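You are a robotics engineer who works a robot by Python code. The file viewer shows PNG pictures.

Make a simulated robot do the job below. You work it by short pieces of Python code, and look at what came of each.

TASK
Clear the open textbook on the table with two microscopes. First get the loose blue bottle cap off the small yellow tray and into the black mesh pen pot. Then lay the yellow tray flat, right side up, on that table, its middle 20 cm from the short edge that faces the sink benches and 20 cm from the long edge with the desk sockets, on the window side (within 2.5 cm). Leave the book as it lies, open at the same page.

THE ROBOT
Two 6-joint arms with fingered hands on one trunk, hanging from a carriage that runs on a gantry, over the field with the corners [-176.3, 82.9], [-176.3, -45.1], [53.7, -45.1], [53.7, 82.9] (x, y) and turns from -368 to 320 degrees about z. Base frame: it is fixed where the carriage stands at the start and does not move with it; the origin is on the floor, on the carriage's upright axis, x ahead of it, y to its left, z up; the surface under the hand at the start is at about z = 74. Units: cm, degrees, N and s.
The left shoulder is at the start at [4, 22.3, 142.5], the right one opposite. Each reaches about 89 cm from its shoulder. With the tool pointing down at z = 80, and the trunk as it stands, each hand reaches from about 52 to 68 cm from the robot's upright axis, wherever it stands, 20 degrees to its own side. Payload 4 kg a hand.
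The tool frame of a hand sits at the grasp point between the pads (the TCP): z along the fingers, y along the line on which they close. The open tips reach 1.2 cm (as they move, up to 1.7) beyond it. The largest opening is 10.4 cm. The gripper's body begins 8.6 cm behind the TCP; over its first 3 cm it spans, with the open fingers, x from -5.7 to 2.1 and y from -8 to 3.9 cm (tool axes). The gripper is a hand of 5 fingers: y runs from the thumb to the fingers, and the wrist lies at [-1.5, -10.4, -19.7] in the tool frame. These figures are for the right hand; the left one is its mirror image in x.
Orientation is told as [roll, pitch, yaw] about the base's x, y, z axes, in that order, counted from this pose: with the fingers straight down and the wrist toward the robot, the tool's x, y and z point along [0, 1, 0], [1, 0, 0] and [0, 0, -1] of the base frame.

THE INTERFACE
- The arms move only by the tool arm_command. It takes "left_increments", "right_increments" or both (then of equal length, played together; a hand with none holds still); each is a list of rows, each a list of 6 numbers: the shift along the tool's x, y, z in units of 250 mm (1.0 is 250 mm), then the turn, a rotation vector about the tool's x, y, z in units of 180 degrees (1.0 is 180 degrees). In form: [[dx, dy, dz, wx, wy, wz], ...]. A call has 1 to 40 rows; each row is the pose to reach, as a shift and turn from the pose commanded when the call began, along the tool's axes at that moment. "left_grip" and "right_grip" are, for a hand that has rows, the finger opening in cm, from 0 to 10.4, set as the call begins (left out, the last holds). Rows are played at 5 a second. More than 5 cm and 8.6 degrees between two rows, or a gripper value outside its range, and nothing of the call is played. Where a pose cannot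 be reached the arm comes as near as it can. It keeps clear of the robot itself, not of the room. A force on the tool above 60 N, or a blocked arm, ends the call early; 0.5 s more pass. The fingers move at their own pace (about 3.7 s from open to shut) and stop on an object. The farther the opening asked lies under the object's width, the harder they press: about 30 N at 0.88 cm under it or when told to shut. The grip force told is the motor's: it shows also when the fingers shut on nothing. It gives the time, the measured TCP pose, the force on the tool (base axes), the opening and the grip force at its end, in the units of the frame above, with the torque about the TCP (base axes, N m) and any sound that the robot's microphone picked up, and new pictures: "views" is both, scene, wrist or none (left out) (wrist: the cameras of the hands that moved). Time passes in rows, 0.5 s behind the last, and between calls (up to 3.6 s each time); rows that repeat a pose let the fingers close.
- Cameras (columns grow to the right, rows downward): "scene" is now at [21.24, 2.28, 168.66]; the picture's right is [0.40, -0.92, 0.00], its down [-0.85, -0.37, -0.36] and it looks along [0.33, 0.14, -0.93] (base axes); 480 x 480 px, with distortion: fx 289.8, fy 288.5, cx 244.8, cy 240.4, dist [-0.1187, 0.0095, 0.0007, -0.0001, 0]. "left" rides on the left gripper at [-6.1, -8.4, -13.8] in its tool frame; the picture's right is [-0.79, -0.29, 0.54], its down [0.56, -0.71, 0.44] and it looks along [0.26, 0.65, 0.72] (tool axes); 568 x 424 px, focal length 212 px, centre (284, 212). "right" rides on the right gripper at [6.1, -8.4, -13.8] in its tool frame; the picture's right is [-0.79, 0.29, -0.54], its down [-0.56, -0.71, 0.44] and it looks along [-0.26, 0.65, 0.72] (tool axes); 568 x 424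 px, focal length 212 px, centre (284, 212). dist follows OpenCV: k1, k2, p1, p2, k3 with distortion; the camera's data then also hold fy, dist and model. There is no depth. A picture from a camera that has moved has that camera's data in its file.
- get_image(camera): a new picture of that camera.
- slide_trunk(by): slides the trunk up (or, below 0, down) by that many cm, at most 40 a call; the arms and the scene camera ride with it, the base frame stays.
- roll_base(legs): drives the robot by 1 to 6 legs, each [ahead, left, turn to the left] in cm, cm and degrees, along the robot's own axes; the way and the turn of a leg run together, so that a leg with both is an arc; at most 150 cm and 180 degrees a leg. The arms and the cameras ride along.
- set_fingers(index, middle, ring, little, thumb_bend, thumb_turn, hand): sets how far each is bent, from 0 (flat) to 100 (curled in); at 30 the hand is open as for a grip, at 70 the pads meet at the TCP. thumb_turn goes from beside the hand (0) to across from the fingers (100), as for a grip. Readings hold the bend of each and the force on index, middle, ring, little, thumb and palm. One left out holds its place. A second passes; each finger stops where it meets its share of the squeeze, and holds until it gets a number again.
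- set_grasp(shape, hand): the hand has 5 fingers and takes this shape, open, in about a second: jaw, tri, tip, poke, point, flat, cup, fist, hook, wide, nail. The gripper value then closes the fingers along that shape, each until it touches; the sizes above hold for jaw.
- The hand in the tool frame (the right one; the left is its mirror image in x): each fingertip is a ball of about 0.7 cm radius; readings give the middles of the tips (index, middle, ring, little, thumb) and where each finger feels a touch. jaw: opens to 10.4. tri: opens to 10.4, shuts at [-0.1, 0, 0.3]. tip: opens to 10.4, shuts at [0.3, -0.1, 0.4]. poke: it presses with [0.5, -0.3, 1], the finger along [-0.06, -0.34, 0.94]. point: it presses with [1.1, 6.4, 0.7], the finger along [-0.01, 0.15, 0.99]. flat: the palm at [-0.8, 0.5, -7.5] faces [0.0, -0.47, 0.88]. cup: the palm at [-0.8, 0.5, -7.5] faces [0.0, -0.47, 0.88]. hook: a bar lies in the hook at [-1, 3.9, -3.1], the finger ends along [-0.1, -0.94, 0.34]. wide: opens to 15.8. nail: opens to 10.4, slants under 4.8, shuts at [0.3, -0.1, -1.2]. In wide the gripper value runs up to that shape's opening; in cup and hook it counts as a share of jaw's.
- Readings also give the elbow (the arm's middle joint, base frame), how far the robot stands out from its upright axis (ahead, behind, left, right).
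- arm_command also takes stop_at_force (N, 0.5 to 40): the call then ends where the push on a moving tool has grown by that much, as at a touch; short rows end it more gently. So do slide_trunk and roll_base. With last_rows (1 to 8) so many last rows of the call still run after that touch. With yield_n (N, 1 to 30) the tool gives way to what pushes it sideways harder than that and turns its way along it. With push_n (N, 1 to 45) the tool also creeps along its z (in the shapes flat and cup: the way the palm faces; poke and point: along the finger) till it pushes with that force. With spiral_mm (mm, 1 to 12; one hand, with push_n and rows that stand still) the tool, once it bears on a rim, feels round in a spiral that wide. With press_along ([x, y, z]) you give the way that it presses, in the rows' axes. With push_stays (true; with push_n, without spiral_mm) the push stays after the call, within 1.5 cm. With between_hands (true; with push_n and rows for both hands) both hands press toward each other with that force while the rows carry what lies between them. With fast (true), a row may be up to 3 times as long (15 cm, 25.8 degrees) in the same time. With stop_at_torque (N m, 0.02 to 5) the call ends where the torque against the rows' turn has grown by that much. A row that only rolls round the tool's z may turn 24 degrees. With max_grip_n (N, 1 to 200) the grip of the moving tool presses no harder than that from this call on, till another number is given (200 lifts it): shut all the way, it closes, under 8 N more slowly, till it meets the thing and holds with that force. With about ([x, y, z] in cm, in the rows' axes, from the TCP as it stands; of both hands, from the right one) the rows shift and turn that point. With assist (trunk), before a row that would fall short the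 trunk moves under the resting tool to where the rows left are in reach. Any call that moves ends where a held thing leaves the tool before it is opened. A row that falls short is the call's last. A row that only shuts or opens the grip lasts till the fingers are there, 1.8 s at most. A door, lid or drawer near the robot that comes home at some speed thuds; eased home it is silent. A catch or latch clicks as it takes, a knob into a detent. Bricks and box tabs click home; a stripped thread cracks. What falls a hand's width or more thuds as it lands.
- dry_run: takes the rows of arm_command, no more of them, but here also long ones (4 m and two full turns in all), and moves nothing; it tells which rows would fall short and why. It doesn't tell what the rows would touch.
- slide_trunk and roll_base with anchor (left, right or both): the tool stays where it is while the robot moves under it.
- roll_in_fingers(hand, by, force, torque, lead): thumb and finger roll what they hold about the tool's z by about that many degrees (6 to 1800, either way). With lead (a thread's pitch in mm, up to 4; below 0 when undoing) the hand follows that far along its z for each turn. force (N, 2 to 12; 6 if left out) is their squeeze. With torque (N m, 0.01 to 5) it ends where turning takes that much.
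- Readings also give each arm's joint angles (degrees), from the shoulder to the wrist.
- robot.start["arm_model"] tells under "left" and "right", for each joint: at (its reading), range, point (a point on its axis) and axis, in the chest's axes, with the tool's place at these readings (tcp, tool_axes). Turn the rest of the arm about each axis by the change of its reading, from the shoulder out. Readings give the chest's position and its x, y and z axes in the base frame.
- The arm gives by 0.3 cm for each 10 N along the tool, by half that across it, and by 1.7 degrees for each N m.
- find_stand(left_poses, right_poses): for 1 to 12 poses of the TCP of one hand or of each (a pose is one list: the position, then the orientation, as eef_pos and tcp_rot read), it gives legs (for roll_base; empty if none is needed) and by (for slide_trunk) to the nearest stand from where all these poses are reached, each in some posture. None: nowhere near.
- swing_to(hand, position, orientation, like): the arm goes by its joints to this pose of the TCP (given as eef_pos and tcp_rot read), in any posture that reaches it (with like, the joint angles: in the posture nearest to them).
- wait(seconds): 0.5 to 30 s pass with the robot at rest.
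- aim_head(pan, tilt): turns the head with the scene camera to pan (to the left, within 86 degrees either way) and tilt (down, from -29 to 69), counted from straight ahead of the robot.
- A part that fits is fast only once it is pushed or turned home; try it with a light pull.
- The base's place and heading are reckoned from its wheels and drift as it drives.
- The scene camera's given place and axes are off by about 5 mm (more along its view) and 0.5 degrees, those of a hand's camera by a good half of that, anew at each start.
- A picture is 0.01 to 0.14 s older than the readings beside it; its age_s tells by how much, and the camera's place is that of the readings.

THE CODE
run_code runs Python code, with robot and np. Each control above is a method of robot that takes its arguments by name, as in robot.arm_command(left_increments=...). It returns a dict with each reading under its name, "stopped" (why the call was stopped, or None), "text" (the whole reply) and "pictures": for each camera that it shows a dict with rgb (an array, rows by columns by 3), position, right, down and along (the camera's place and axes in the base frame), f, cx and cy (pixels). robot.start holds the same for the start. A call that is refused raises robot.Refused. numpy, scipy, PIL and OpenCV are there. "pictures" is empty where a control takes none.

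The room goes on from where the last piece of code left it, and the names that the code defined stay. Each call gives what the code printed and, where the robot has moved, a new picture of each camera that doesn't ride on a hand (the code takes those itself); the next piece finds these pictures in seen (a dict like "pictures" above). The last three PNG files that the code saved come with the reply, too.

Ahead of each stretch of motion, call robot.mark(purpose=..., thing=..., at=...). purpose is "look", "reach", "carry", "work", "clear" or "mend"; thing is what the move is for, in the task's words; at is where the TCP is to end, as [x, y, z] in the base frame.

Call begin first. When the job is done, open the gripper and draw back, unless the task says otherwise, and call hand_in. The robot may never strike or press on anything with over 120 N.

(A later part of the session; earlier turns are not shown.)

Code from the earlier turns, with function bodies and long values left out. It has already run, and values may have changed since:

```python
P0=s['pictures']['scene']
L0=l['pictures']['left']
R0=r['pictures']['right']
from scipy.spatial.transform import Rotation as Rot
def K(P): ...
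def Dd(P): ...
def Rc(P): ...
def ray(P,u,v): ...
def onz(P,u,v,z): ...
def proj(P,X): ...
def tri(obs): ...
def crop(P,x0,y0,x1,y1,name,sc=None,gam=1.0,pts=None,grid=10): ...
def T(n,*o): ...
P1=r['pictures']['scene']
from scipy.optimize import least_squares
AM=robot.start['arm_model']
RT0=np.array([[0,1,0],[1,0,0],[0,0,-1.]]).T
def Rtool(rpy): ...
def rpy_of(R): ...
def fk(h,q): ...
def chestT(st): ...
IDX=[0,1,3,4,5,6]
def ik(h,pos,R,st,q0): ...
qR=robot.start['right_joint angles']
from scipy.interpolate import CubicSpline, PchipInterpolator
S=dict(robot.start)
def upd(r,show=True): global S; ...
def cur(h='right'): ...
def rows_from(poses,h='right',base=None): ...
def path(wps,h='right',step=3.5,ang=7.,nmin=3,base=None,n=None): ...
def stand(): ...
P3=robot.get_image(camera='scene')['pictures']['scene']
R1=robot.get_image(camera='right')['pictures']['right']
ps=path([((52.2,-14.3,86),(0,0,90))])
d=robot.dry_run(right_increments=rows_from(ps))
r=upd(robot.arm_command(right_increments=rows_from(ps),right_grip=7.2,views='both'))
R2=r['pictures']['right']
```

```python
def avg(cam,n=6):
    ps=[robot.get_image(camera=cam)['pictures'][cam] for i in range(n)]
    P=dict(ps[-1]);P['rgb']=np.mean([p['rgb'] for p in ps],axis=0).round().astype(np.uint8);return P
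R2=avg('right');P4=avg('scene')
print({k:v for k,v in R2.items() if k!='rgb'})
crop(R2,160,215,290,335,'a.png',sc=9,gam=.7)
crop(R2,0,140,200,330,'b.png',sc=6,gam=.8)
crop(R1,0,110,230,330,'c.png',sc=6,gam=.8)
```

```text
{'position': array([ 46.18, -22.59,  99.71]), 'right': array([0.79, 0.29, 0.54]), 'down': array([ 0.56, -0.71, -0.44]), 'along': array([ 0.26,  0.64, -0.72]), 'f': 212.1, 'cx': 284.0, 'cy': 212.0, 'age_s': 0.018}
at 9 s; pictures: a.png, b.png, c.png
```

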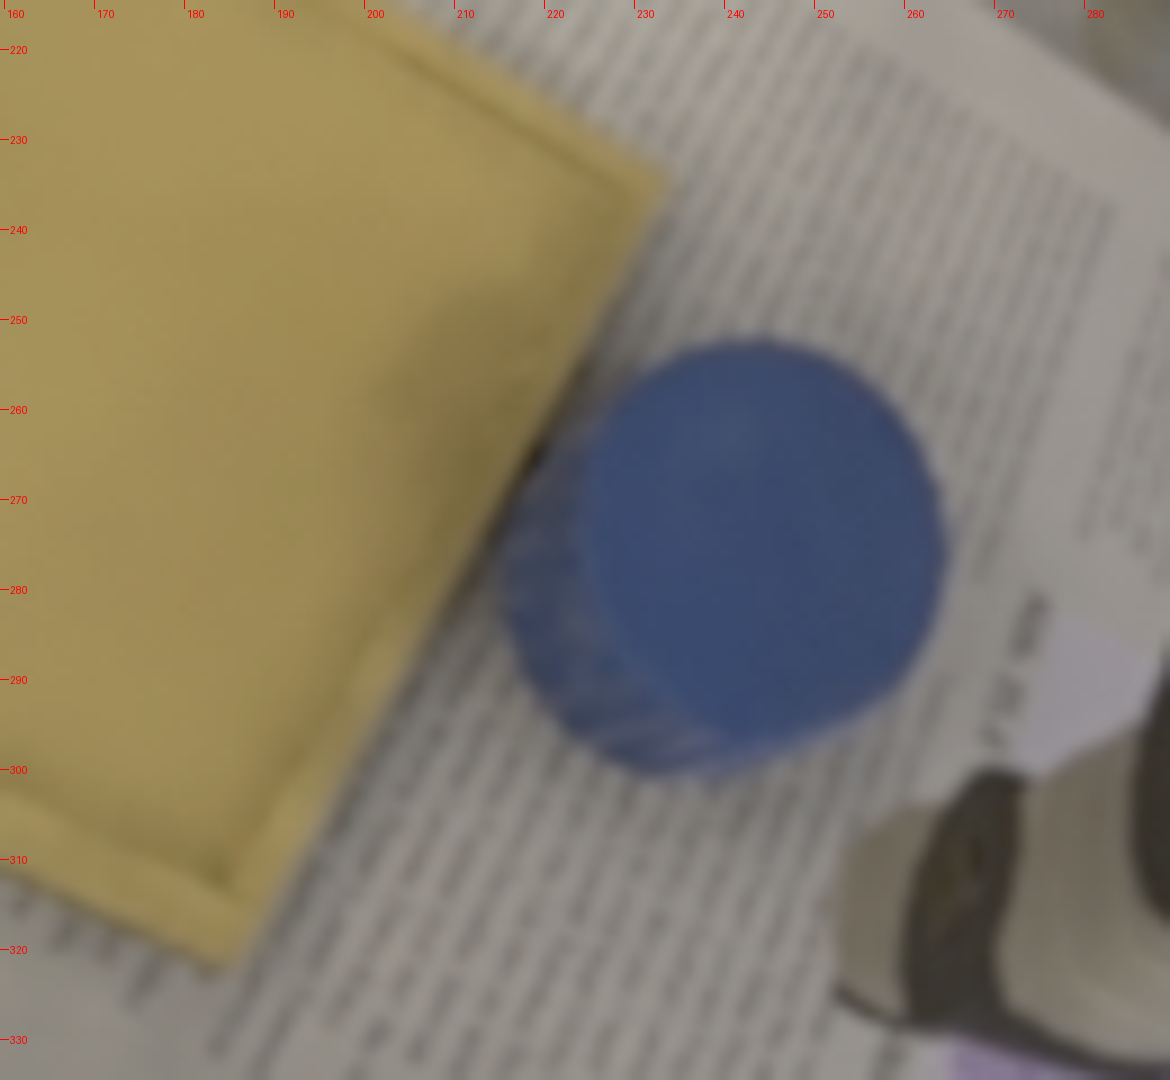

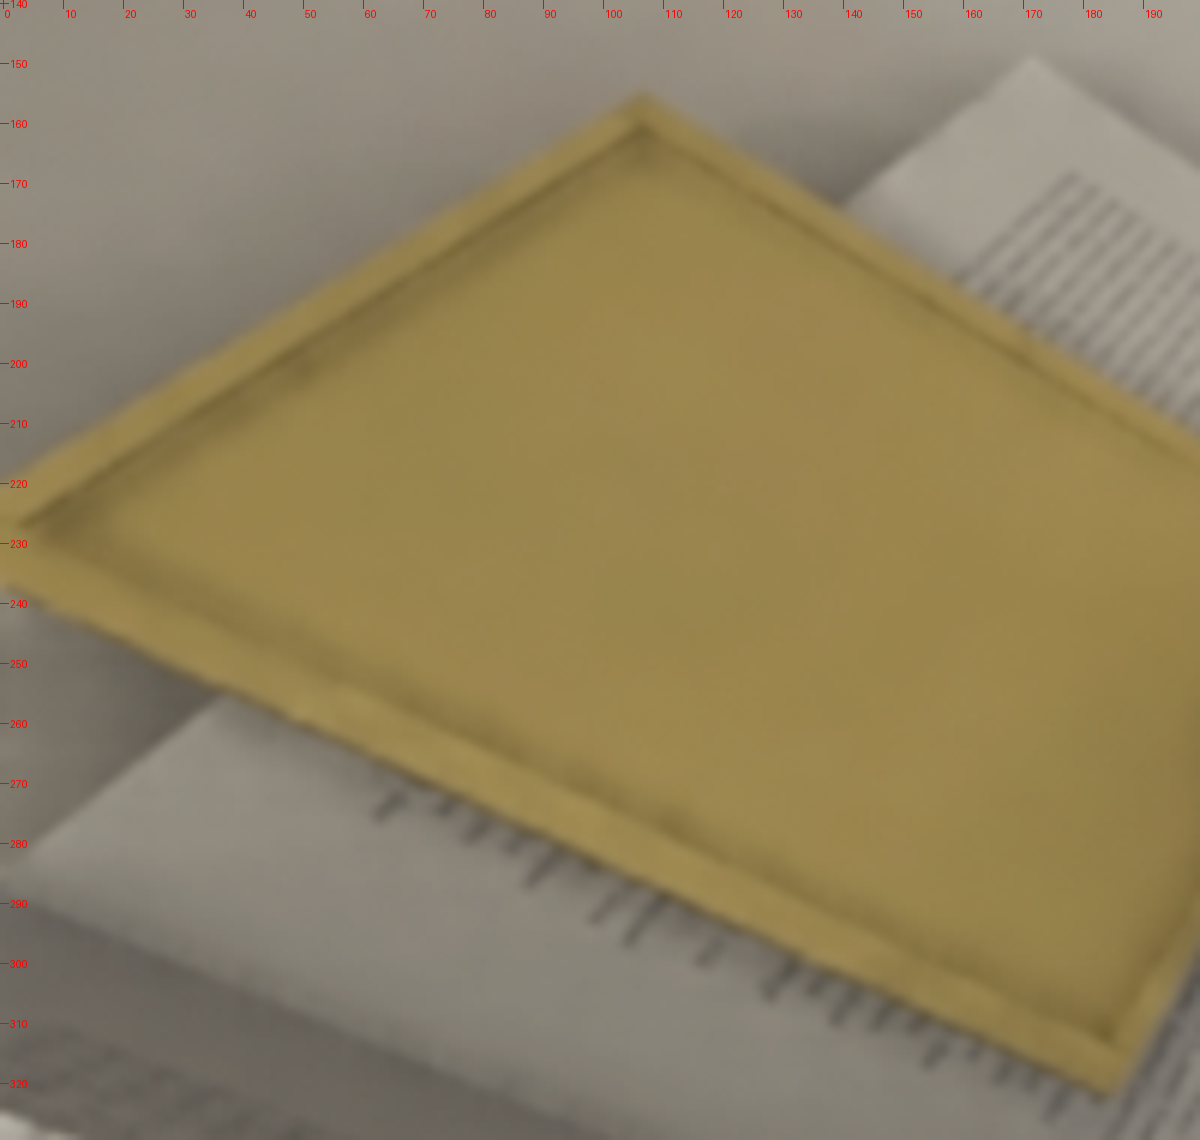

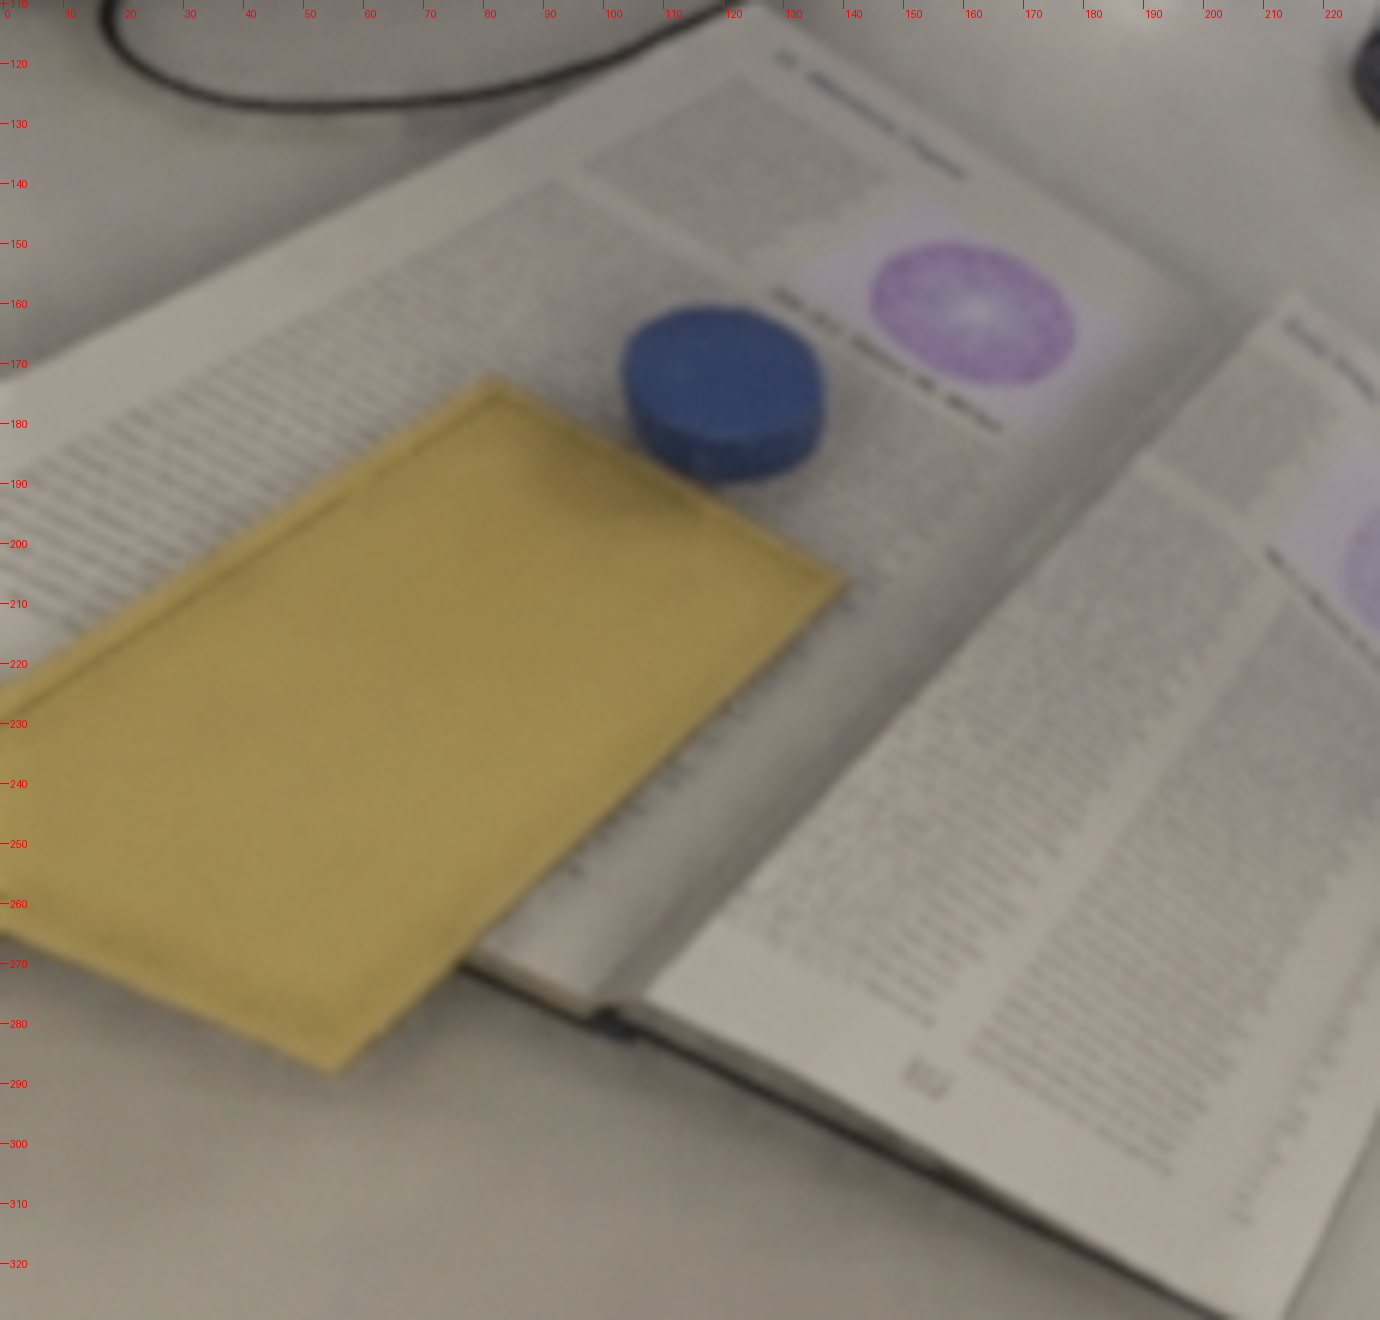

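```python
crop(P3,190,200,355,335,'a.png',sc=8,gam=.9)
crop(P3,370,100,480,270,'b.png',sc=7,gam=.9)
crop(P4,0,215,130,450,'c.png',sc=5,gam=.9)
T('cap top',(R0,120,189.3),(R1,120,171.5),(R2,244.3,274.6))
T('cap top',(R0,120,189.3),(R1,120,171.5),(R2,244.3,274.6),(P0,328.2,279.4),(P1,155,431.3))
T('tray FL',(R0,85.6,190),(R1,81.7,171.5),(R2,234.2,234.3))
T('tray FR',(R0,139,219.7),(R1,141.5,206),(R2,185.3,322.7))
T('tray NL',(P0,294,328.5),(R2,106.7,154.2))
T('tray NR',(P0,325.8,342.3),(R0,64,296),(R1,55,289))
T('book NL',(P0,279,310.5),(R2,171.5,148.3))
```

```text
cap top [ 53.05 -13.15  75.63] [array([-0.4, -0.6]), array([-0.6, -0.2]), array([-1.1,  1.7])]
cap top [ 52.5  -13.84  77.28] [array([ 0.7, -1.1]), array([ 0.7, -1.3]), array([-1.9,  1.7]), array([ 0.4, -1. ]), array([1.8, 1.9])]
tray FL [49.62 -9.15 75.12] [array([-0.6, -0.8]), array([-0.9, -1. ]), array([-2.2,  2. ])]
tray FR [ 50.03 -19.66  74.11] [array([-0.1,  0. ]), array([-0.5, -0.1]), array([-0.1,  1. ])]
tray NL [33.45 -9.08 75.75] [array([-0.1, -0.3]), array([-1.2, -0.1])]
tray NR [ 33.37 -19.99  74.91] [array([-0.,  0.]), array([-0.5,  0.3]), array([ 0.6, -0.3])]
book NL [36.88 -2.79 75.09] [array([-0. , -0.1]), array([-0.2, -0. ])]
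at 9 s; pictures: a.png, b.png, c.png
```

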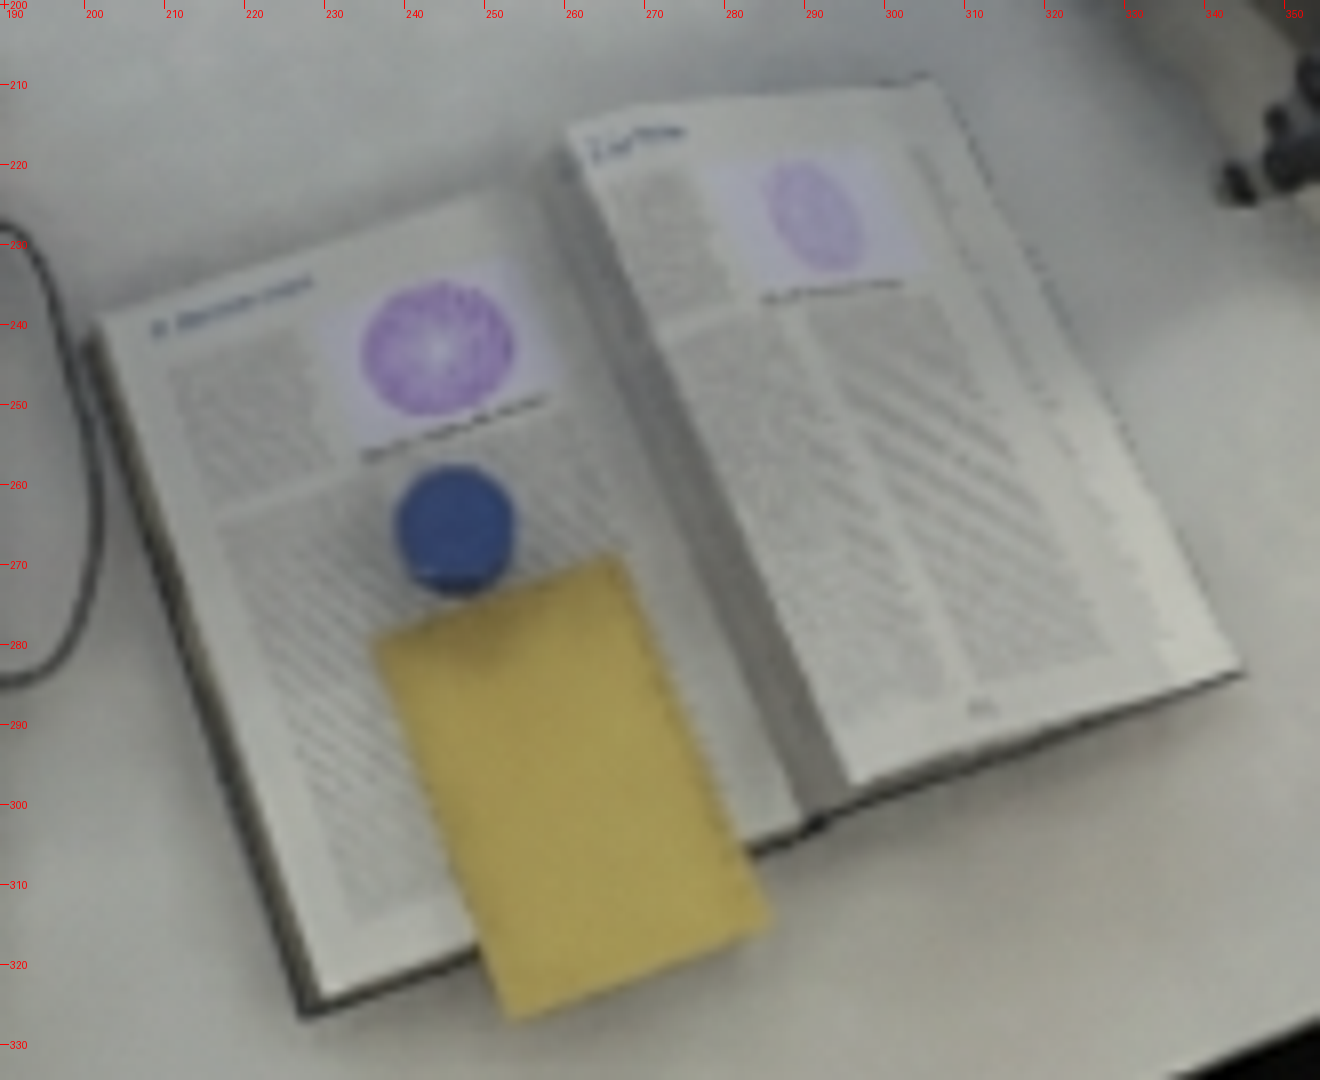

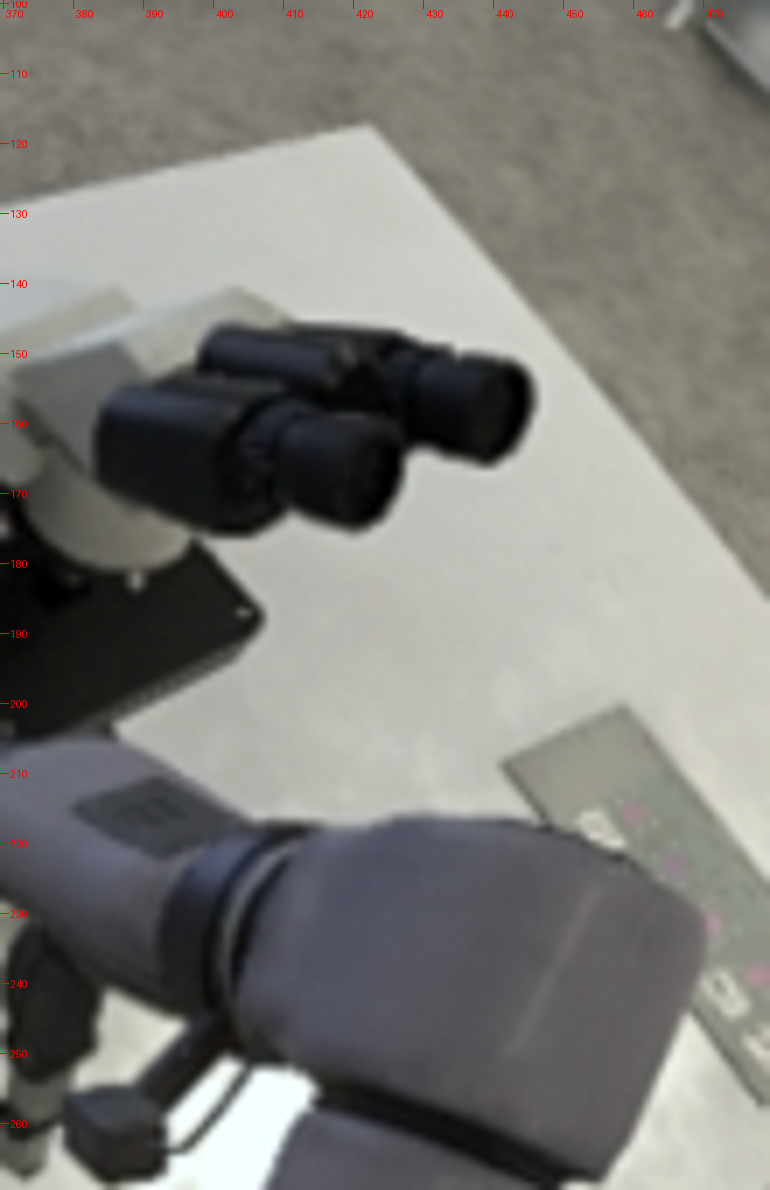

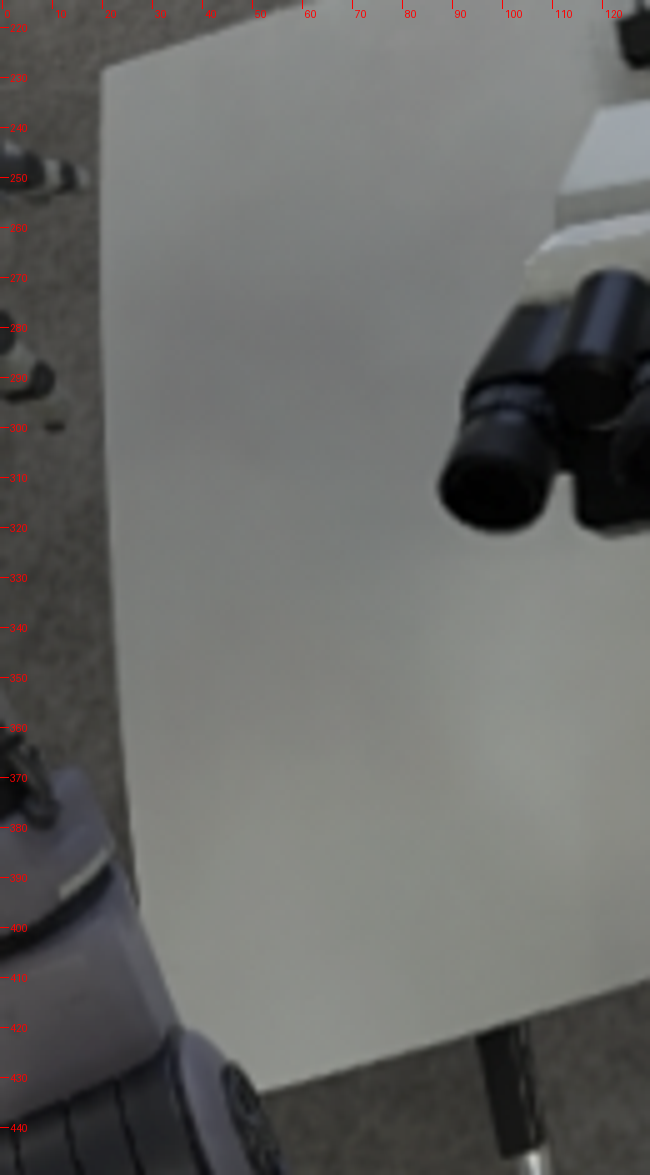

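```python
V={'P0':(P0,'s'),'P1':(P1,'s'),'P3':(P3,'s'),'R0':(R0,'r'),'R1':(R1,'r'),'R2':(R2,'r'),'L0':(L0,'l')}
O={'cap':{'P0':(328.2,279.4),'P1':(155,431.3),'P3':(246.4,264.8),'R0':(120,189.3),'R1':(120,171.5),'R2':(244.3,274.2)},
'tFL':{'P0':(310.5,282.4),'P1':(154,452),'P3':(235.5,279.5),'R0':(85.6,190),'R1':(81.7,171.5),'R2':(234.2,234.3)},
'tFR':{'P0':(341.3,295),'P1':(175.5,419.5),'P3':(267.4,268.3),'R0':(139,219.7),'R1':(141.5,206),'R2':(186,321.7)},
'tNR':{'P0':(325.8,342.3),'P1':(220.2,448),'P3':(286.3,315.3),'R0':(64,296),'R1':(55,289)},
'tNL':{'P0':(294,328.5),'P3':(253.2,327.5),'R2':(106.7,154.2)},
'bNL':{'P0':(279,310.5),'P3':(229.4,324.4),'R2':(171.5,148.3)},
'bFL':{'P0':(310.7,232),'P1':(97.5,437.5),'P3':(202,238.8),'R1':(124.5,110)},
'purple':{'P0':(340.5,261.5),'P1':(140.2,411.7),'P3':(244.2,243),'R0':(158,177),'R1':(161.7,161.5)},
'purple2':{'P0':(388.7,280),'P1':(172.3,365.6),'P3':(291.2,226.5),'R0':(223,215.5)},
'gutN':{'P0':(345.3,335.8),'P1':(217,425.5),'P3':(296,297.6),'R0':(108.5,283.5),'R1':(107,275)},
'gutF':{'P0':(371,250.7),'P1':(139,376.5),'P3':(260.3,215.5),'R0':(207,174),'R1':(214.5,157.5)},
'bNR':{'P0':(392.5,358.5),'P1':(247,379),'P3':(344.5,282.5),'R0':(202,333)},
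'potB':{'P0':(373,202.3),'P1':(92,357.3),'P3':(231.5,177.5),'R0':(230.2,138.6)},
'potT':{'P0':(382.5,190),'P1':(82.5,345.3),'P3':(231.3,162.3),'R0':(241.5,117.3)},
'TFL':{'P0':(188.7,121),'P3':(20,228.5),'L0':(268.7,222.5)},
'TFR':{'P1':(219,210.3),'P3':(422.3,117.2)},
'slide1':{'P1':(273.5,268),'P3':(441,208.7),'R0':(376.3,356.7)},
'slide2':{'P1':(281.7,253),'P3':(458.7,200),'R0':(398.5,366.5)},
'plug1':{'P0':(267.6,176),'P1':(13,468.5),'P3':(129,222),'R0':(85.5,46),'L0':(415.5,165)},
'eye1L':{'P0':(207,230),'P3':(98.5,313)},
'eye2R':{'P1':(245,244.5),'P3':(442,158)},
'eye2L':{'P1':(236,260.5),'P3':(423,167.5)},
'screw1':{'P0':(255,265.3),'P3':(174.5,305.3),'R2':(301,74.3)},
}
def adj(P,e):
    Q=dict(P);R=Rc(P);Q['position']=np.array(P['position'])+R.T@e[:3]
    Rn=Rot.from_rotvec(np.radians(e[3:])).as_matrix()@R
    Q['right'],Q['down'],Q['along']=Rn;return Q
def bundle(V,O,extra=None,loose=()):
    vn=list(V);pn=list(O)
    X0=np.array([tri([(V[v][0],*uv) for v,uv in O[p].items()])[0] for p in pn])
    sg={'s':np.array([.4,.4,.7,.4,.4,.4]),'r':np.array([.25,.25,.35,.25,.25,.25]),'l':np.array([.25,.25,.35,.25,.25,.25])}
    sv={'s':np.array([.05]*3+[.07]*3),'r':np.array([.08]*3+[.15]*3),'l':np.array([.08]*3+[.15]*3)}
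    def un(x):
        m={c:x[6*i:6*i+6] for i,c in enumerate('srl')}
        e=x[18:18+6*len(vn)].reshape(-1,6);X=x[18+6*len(vn):].reshape(-1,3)
        C={v:adj(V[v][0],m[V[v][1]]*sg[V[v][1]]+e[i]*sv[V[v][1]]*(6 if v in loose else 1)) for i,v in enumerate(vn)}
        return m,C,dict(zip(pn,X))
    def f(x):
        m,C,X=un(x);res=[x[:18+6*len(vn)]]
        for v in vn:
            ps=[p for p in pn if v in O[p]]
            res.append(((proj(C[v],[X[p] for p in ps])-np.array([O[p][v] for p in ps]))/.45).ravel())
        if extra: res.append(np.array(extra(X)))
        return np.concatenate(res)
    s=least_squares(f,np.r_[np.zeros(18+6*len(vn)),X0.ravel()],loss='soft_l1',f_scale=2)
    m,C,X=un(s.x);cov=np.linalg.inv(s.jac.T@s.jac);sd=np.sqrt(np.diag(cov))[18+6*len(vn):].reshape(-1,3)
    M={c:m[c]*sg[c] for c in m};print(M,'rms',np.sqrt(np.mean(s.fun**2)))
    for i,p in enumerate(pn): print(p,X[p],sd[i],max(np.abs(proj(C[v],X[p])[0]-uv).max() for v,uv in O[p].items()).round(1))
    return M,C,X
M,C,X=bundle(V,O)
```

```text
{'s': array([ 0.11, -0.16,  0.26,  0.3 , -0.17,  0.42]), 'r': array([-0.23, -0.39, -0.37, -0.11, -0.12,  0.07]), 'l': array([ 0.02,  0.11,  0.04,  0.1 , -0.01, -0.05])} rms 0.6146680701742231
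cap [ 51.79 -13.99  78.78] [0.16 0.14 0.38] 0.4
tFL [49.15 -9.49 76.7 ] [0.14 0.14 0.37] 0.5
tFR [ 49.15 -19.87  77.11] [0.15 0.12 0.41] 0.7
tNR [ 33.43 -19.96  76.93] [0.1  0.11 0.41] 0.5
tNL [33.43 -9.53 76.75] [0.12 0.12 0.36] 0.2
bNL [36.66 -3.35 76.  ] [0.13 0.15 0.36] 0.5
bFL [66.28 -3.46 76.09] [0.24 0.18 0.42] 0.7
purple [ 59.99 -16.22  76.65] [0.21 0.15 0.42] 0.3
purple2 [ 59.96 -32.97  77.94] [0.28 0.19 0.54] 0.2
gutN [ 36.86 -24.06  80.17] [0.11 0.11 0.42] 0.2
gutF [ 66.21 -24.06  80.15] [0.26 0.16 0.43] 0.7
bNR [ 36.75 -42.04  75.2 ] [0.16 0.27 0.77] 0.3
potB [ 88.52 -21.4   74.52] [0.42 0.23 0.53] 0.2
potT [ 88.18 -21.34  83.85] [0.39 0.22 0.45] 0.6
TFL [94.49 60.08 75.  ] [1.47 1.06 1.73] 0.2
TFR [  95.29 -118.73   73.88] [2.58 3.9  3.16] 0.0
slide1 [ 49.26 -91.66  75.48] [0.51 1.33 1.29] 0.5
slide2 [  50.4  -103.37   74.31] [0.52 1.44 1.25] 0.2
plug1 [81.75 18.92 75.74] [0.29 0.25 0.4 ] 0.3
eye1L [ 40.83  19.55 110.36] [0.49 0.5  1.3 ] 0.3
eye2R [ 50.09 -64.79 111.86] [0.58 1.15 1.07] 0.3
eye2L [ 49.05 -57.54 111.94] [0.54 0.96 1.02] 0.1
screw1 [44.28  8.69 88.99] [0.17 0.18 0.33] 1.8
at 9 s; pictures: none, as the robot has not moved
```

```python
def ex(X): return [(X['TFL'][2]-74)/.4,(X['TFR'][2]-X['TFL'][2])/.05,(X['potB'][2]-X['TFL'][2]-.3)/.2,(X['slide1'][2]-X['TFL'][2]-.3)/.3,(X['slide2'][2]-X['slide1'][2])/.05,*((X['potB'][:2]-X['potT'][:2])/.05)]
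M,C,X=bundle(V,O,ex)
c=X['cap']
ps=path([((c[0]+.05,c[1],81),(0,0,90)),((c[0]+.05,c[1],77.9),(0,0,90))],step=2)
r=upd(robot.arm_command(right_increments=rows_from(ps),stop_at_force=3,views='wrist'))
R3=avg('right');crop(R3,0,0,568,424,'a.png',sc=2,grid=40,gam=.8)
crop(R3,170,190,340,360,'b.png',sc=7,gam=.7,pts=proj(adj(R3,M['r']),[X['cap'],X['tFL'],X['tFR']]))
```

```text
{'s': array([ 0.1 , -0.16,  0.29,  0.31, -0.18,  0.42]), 'r': array([-0.27, -0.34, -0.29, -0.09, -0.12,  0.05]), 'l': array([-0.  ,  0.14,  0.03,  0.15,  0.01, -0.03])} rms 0.6147640322592488
cap [ 51.81 -14.    78.65] [0.15 0.13 0.33] 0.3
tFL [49.17 -9.49 76.57] [0.14 0.13 0.32] 0.5
tFR [ 49.17 -19.88  76.97] [0.14 0.11 0.36] 0.7
tNR [ 33.43 -19.97  76.81] [0.1  0.11 0.37] 0.5
tNL [33.43 -9.53 76.62] [0.12 0.12 0.31] 0.2
bNL [36.67 -3.35 75.87] [0.12 0.14 0.32] 0.5
bFL [66.33 -3.46 75.95] [0.23 0.17 0.37] 0.7
purple [ 60.02 -16.23  76.51] [0.2  0.14 0.36] 0.3
purple2 [ 59.99 -33.    77.8 ] [0.27 0.18 0.5 ] 0.2
gutN [ 36.87 -24.07  80.05] [0.1  0.11 0.38] 0.3
gutF [ 66.25 -24.08  80.01] [0.25 0.15 0.38] 0.7
bNR [ 36.74 -42.04  75.15] [0.16 0.27 0.74] 0.3
potB [ 88.45 -21.4   74.5 ] [0.3  0.2  0.33] 0.3
potT [ 88.45 -21.39  83.51] [0.3  0.2  0.32] 0.5
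TFL [95.12 60.59 74.17] [0.43 0.4  0.32] 0.2
TFR [  94.99 -118.31   74.17] [0.47 0.63 0.32] 0.0
slide1 [ 49.53 -92.66  74.49] [0.27 0.5  0.42] 0.6
slide2 [  50.29 -103.06   74.48] [0.29 0.57 0.42] 0.2
plug1 [81.83 18.95 75.57] [0.27 0.23 0.33] 0.3
eye1L [ 40.85  19.58 110.27] [0.49 0.49 1.29] 0.2
eye2R [ 50.1  -64.83 111.78] [0.57 1.13 1.06] 0.3
eye2L [ 49.06 -57.58 111.86] [0.53 0.95 1.01] 0.1
screw1 [44.3   8.71 88.87] [0.17 0.17 0.28] 1.9
stopped stopped in row 7 (right hand): the force on the tool changed by as much as was asked; the commanded pose now lies on the row's line, as far along as the tool got
time 13.6
right_eef_pos [52.02, -13.89, 77.91]
right_tcp_rot [0.0, 0.2, 90.1]
right_force [0.2, -0.6, 0.7]
right_wrist_torque [0.0, -0.02, 0.02]
right_width 7.43
right_finger_force 0.0
right_finger forces [0.0, 0.0, 0.0, 0.0, 0.7, 0.0]
right_fingertips [[0.87, 4.3, 0.42], [-1.01, 4.32, 0.38], [-2.63, -0.74, -5.5], [-4.23, -1.02, -6.14], [0.05, -4.43, 0.24]]
right_joint angles [29.2, -3.1, 0.0, 54.2, 34.4, -83.6, -92.6]
right_elbow [23.61, -20.55, 107.99]
robot x, y, heading [0.06, 0.36, -0.1]
chest position [0.09, 0.07, 136.46]
* right_touch [None, None, None, None, [0.42, -4.97, 1.01]]
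* right joints allow a turn about the tool's z of [60.0, -20.0]
* stopped in row 7 (right hand) the force on the tool changed by as much as was asked; the commanded pose now lies on the row's line, as far along as the tool got
at 14 s; pictures: scene, a.png, b.png
```

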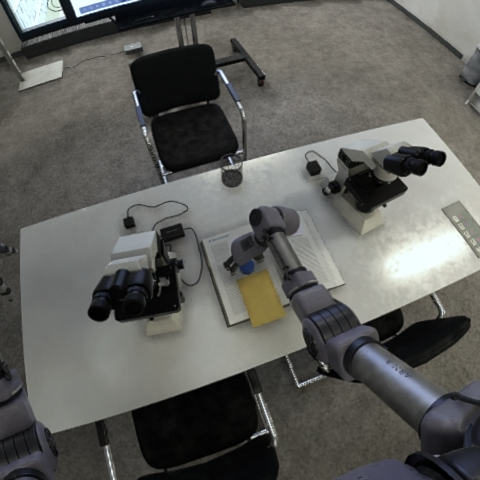

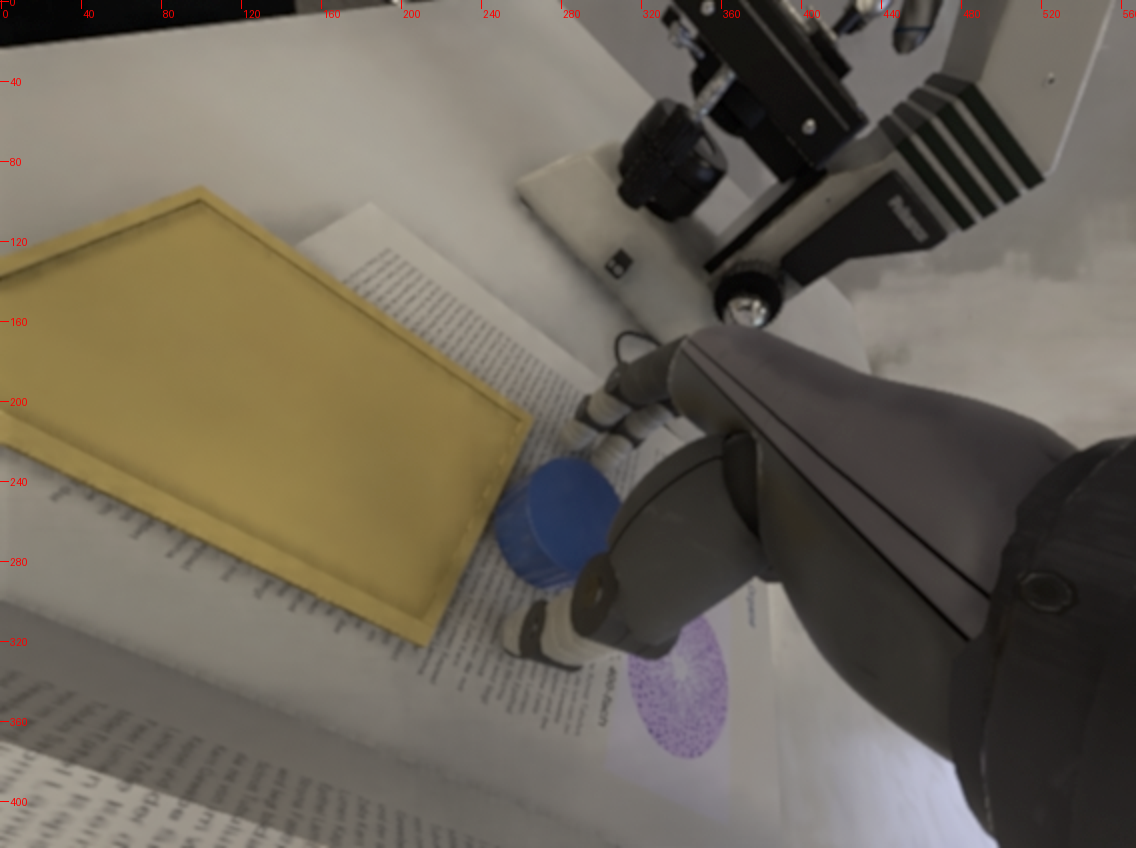

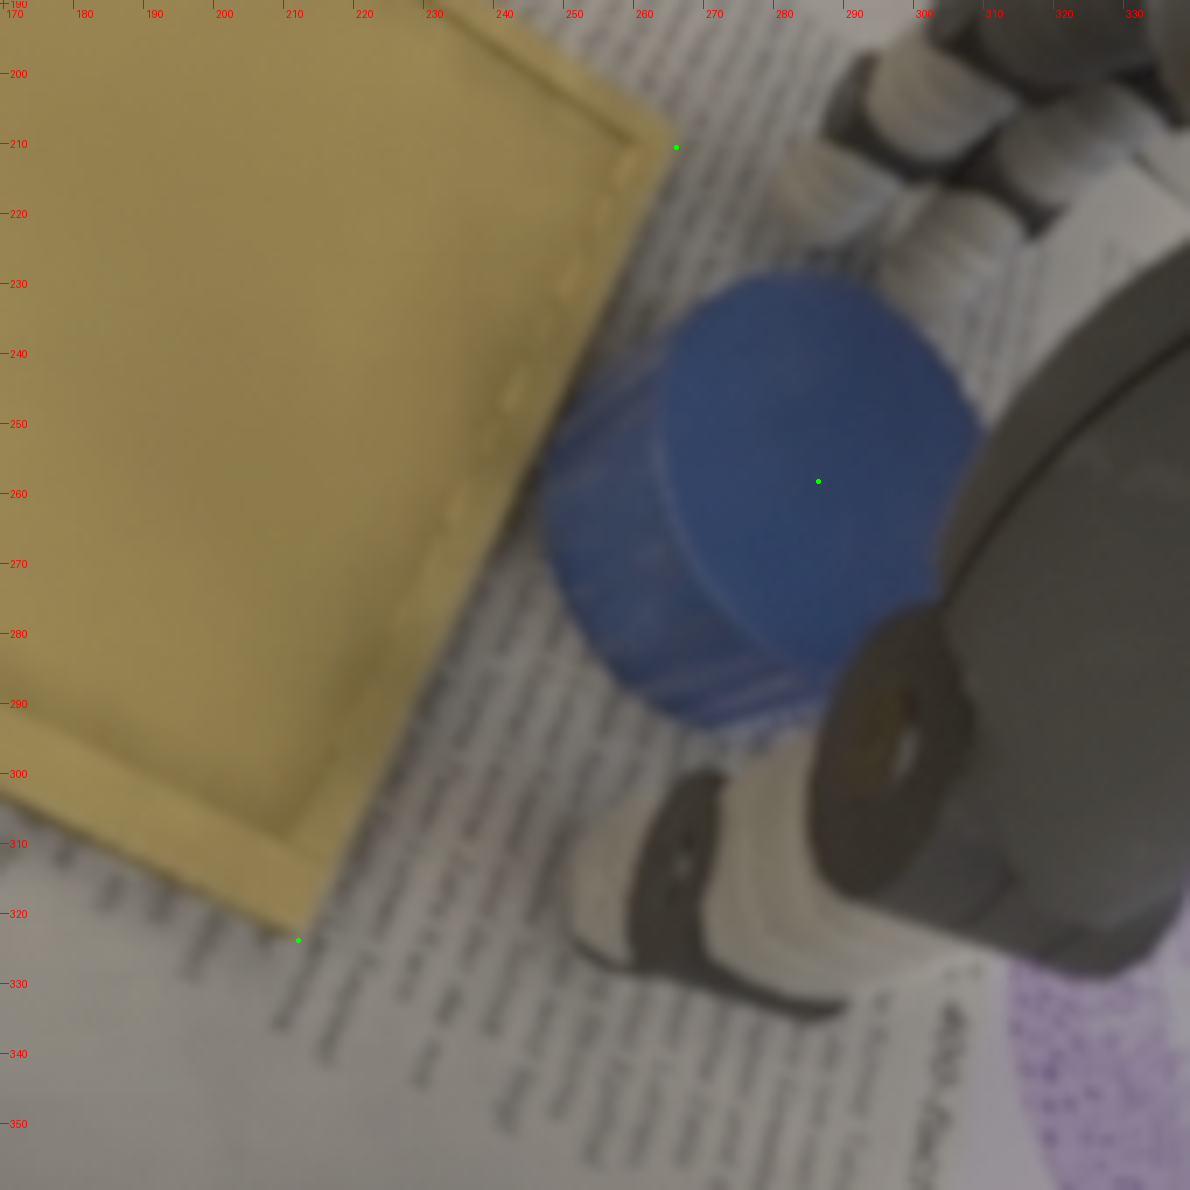

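```python
p,R=cur()
ps=[(np.array([51.95,-13.95,78.15]),Rtool((0,0,90)))]*7
r=upd(robot.arm_command(right_increments=rows_from(ps),right_grip=3.0,max_grip_n=8,views='wrist'))
R4=avg('right')
crop(R4,170,190,340,360,'b.png',sc=7,gam=.7,pts=proj(adj(R4,M['r']),[X['cap'],X['tFL'],X['tFR']]))
```

```text
stopped None
time 15.4
right_eef_pos [52.01, -13.76, 78.17]
right_tcp_rot [-0.4, -0.3, 90.2]
right_force [-0.8, -0.5, -1.0]
right_wrist_torque [0.01, -0.01, 0.0]
right_width 3.92
right_finger_force 7.6
right_finger forces [4.3, 3.7, 0.0, 0.0, 7.8, 0.0]
right_fingertips [[0.77, 2.64, 0.44], [-1.04, 2.41, 0.33], [-2.73, -0.65, -6.19], [-4.23, -1.04, -6.73], [0.07, -2.92, 0.28]]
right_joint angles [28.7, -3.0, 0.0, 55.3, 34.9, -84.1, -92.5]
right_elbow [23.06, -20.58, 107.74]
robot x, y, heading [0.06, 0.36, -0.1]
chest position [0.09, 0.07, 136.46]
* left_mean force [-0.05, -0.02, 0.01]
* right_mean force [-0.1, 0.22, 0.18]
* right_touch [[0.73, 2.03, 0.42], [-0.86, 1.86, 0.41], None, None, [0.12, -2.37, 0.29]]
* right joints allow a turn about the tool's z of [60.0, -20.0]
at 15 s; pictures: scene, b.png
```

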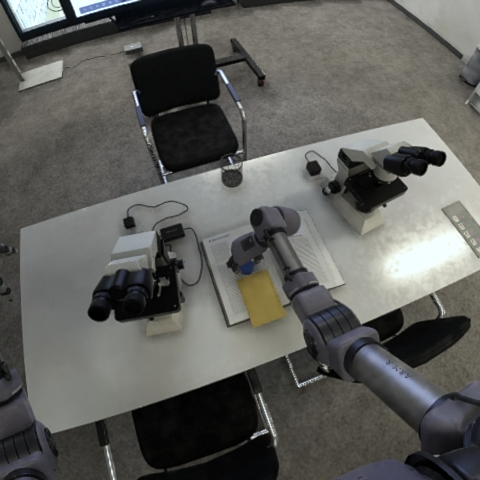

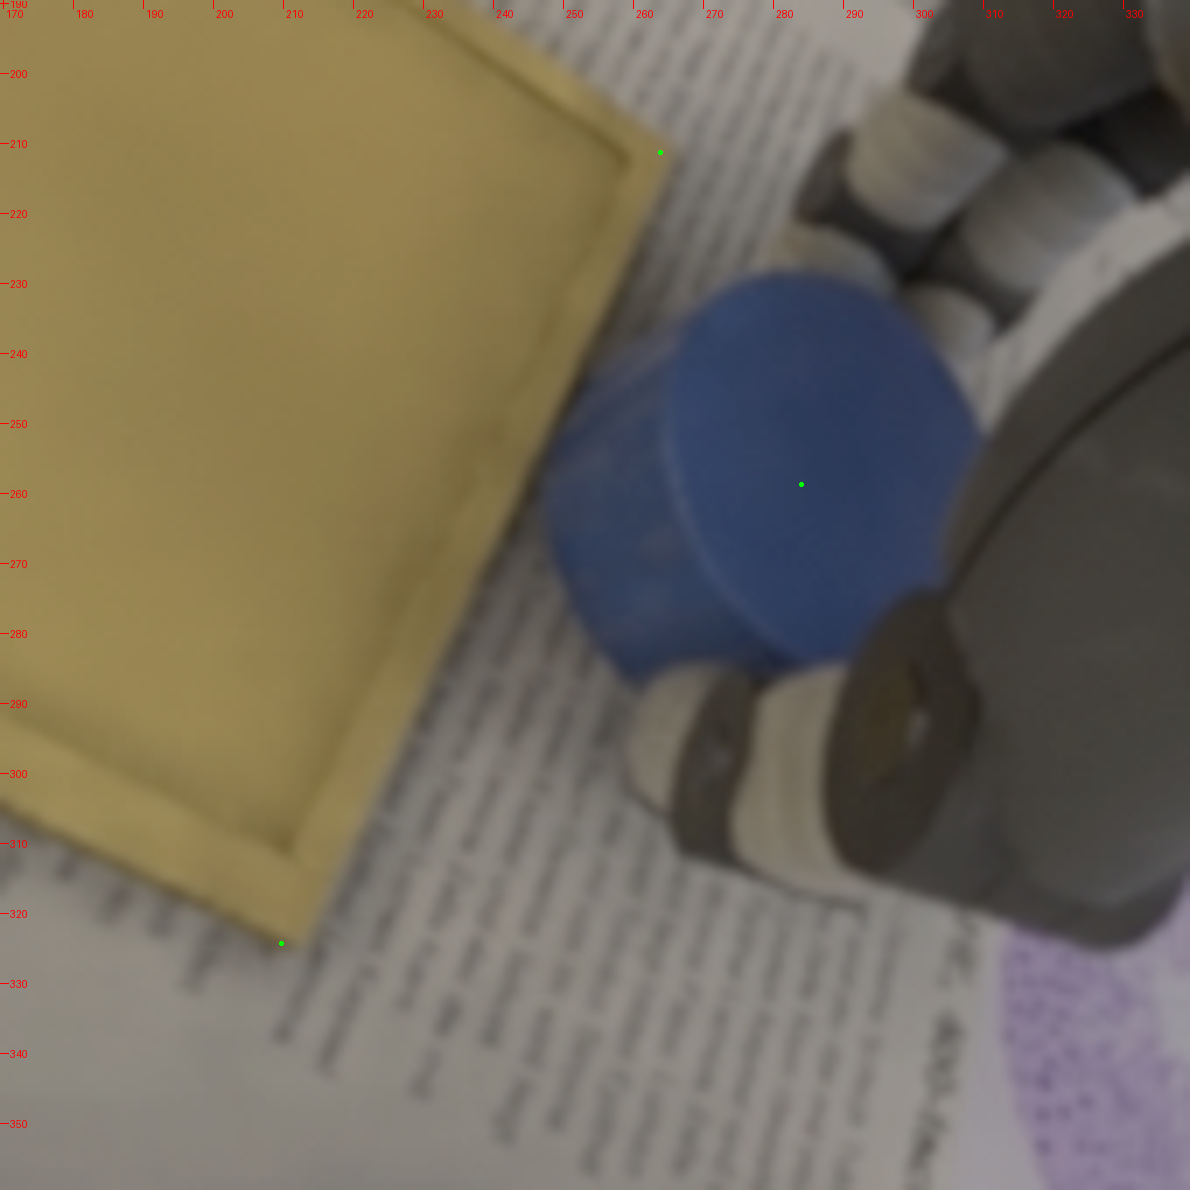

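```python
for yaw in (20,30,45,60):
    print(yaw,ik('right',(88.5,-21.4,84),Rtool((0,0,yaw)),(21,0,0,136.5),S['right_joint angles'])[:2])
robot.mark(purpose='carry',thing='blue bottle cap into the black mesh pen pot',at=[88.5,-21.4,84.6])
ps=path([((52.2,-13.8,82),(0,0,89)),((61.5,-20,90.5),(0,0,40))],step=3)
d=robot.dry_run(right_increments=rows_from(ps));print(d['text'])
assert 'every row' in d['text']
r=upd(robot.arm_command(right_increments=rows_from(ps),views='wrist'))
R5=avg('right');P5=avg('scene')
assert r['stopped'] is None and r['right_finger_force']>4
r=upd(robot.roll_base(legs=[[21,0,0]]))
R6=avg('right');P6=avg('scene')
crop(R5,0,0,568,424,'a.png',sc=2,grid=40,gam=.7)
crop(R6,0,0,568,424,'b.png',sc=2,grid=40,gam=.7)
crop(P6,0,0,480,480,'c.png',sc=3,grid=40,gam=.8,pts=proj(adj(P6,M['s']),list(X.values())))
```

```text
20 (array([ 38.64,  -1.94,   0.  ,  45.37,  13.13, -49.43, -24.72]), np.float64(1.2886001807629656e-10))
30 (array([ 41.87,  -0.16,   0.  ,  41.07,  22.25, -51.97, -38.88]), np.float64(1.673938548733786e-10))
45 (array([ 55.44,   2.17,   0.  ,  16.66,  36.11, -50.62, -64.57]), np.float64(0.002703401485187627))
60 (array([ 56.07,   3.15,   0.  ,  17.36,  39.63, -58.95, -78.65]), np.float64(1.860607555331248))
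every row is in reach
right fingertips at the last pose, as now bent (base frame): [[62.8, -17.9, 90.1], [63.8, -19.4, 90.1], [62.5, -22.6, 96.7], [63.3, -24.1, 97.2], [59.0, -22.1, 90.2]]
stopped None
time 18.2
right_eef_pos [61.24, -20.38, 90.44]
right_tcp_rot [0.3, -0.1, 39.7]
right_force [-0.5, 0.1, 0.5]
right_wrist_torque [-0.01, 0.01, -0.02]
right_width 3.9
right_finger_force 8.3
right_finger forces [4.2, 3.8, 0.0, 0.0, 7.7, 0.0]
right_fingertips [[0.77, 2.64, 0.44], [-1.04, 2.41, 0.33], [-2.65, -0.32, -6.59], [-4.25, -0.88, -7.09], [0.07, -2.92, 0.28]]
right_joint angles [28.4, 0.1, 0.0, 76.4, 23.7, -76.0, -39.6]
right_elbow [23.04, -22.43, 107.77]
robot x, y, heading [0.06, 0.36, -0.1]
chest position [0.09, 0.07, 136.46]
* right_touch [[0.68, 2.17, 0.33], [-0.92, 1.93, 0.41], None, None, [0.16, -2.46, 0.36]]
* right joints allow a turn about the tool's z of [60.0, -50.0]
stopped None
time 20.1
right_eef_pos [81.96, -20.31, 90.43]
right_tcp_rot [0.2, -0.2, 39.6]
right_force [0.6, -0.8, 0.4]
right_wrist_torque [0.02, 0.02, 0.01]
right_width 3.9
right_finger_force 7.6
right_finger forces [4.3, 3.7, 0.0, 0.0, 7.7, 0.0]
right_fingertips [[0.77, 2.64, 0.44], [-1.04, 2.41, 0.33], [-2.65, -0.32, -6.59], [-4.25, -0.88, -7.09], [0.07, -2.92, 0.28]]
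right_joint angles [28.4, 0.1, 0.0, 76.4, 23.7, -76.0, -39.7]
right_elbow [43.78, -22.4, 107.58]
robot x, y, heading [20.41, -0.06, -0.3]
chest position [20.63, -0.08, 136.44]
* right_touch [[0.65, 2.09, 0.3], [-0.96, 1.92, 0.42], None, None, [0.11, -2.44, 0.31]]
at 20 s; pictures: scene, a.png, b.png, c.png
```

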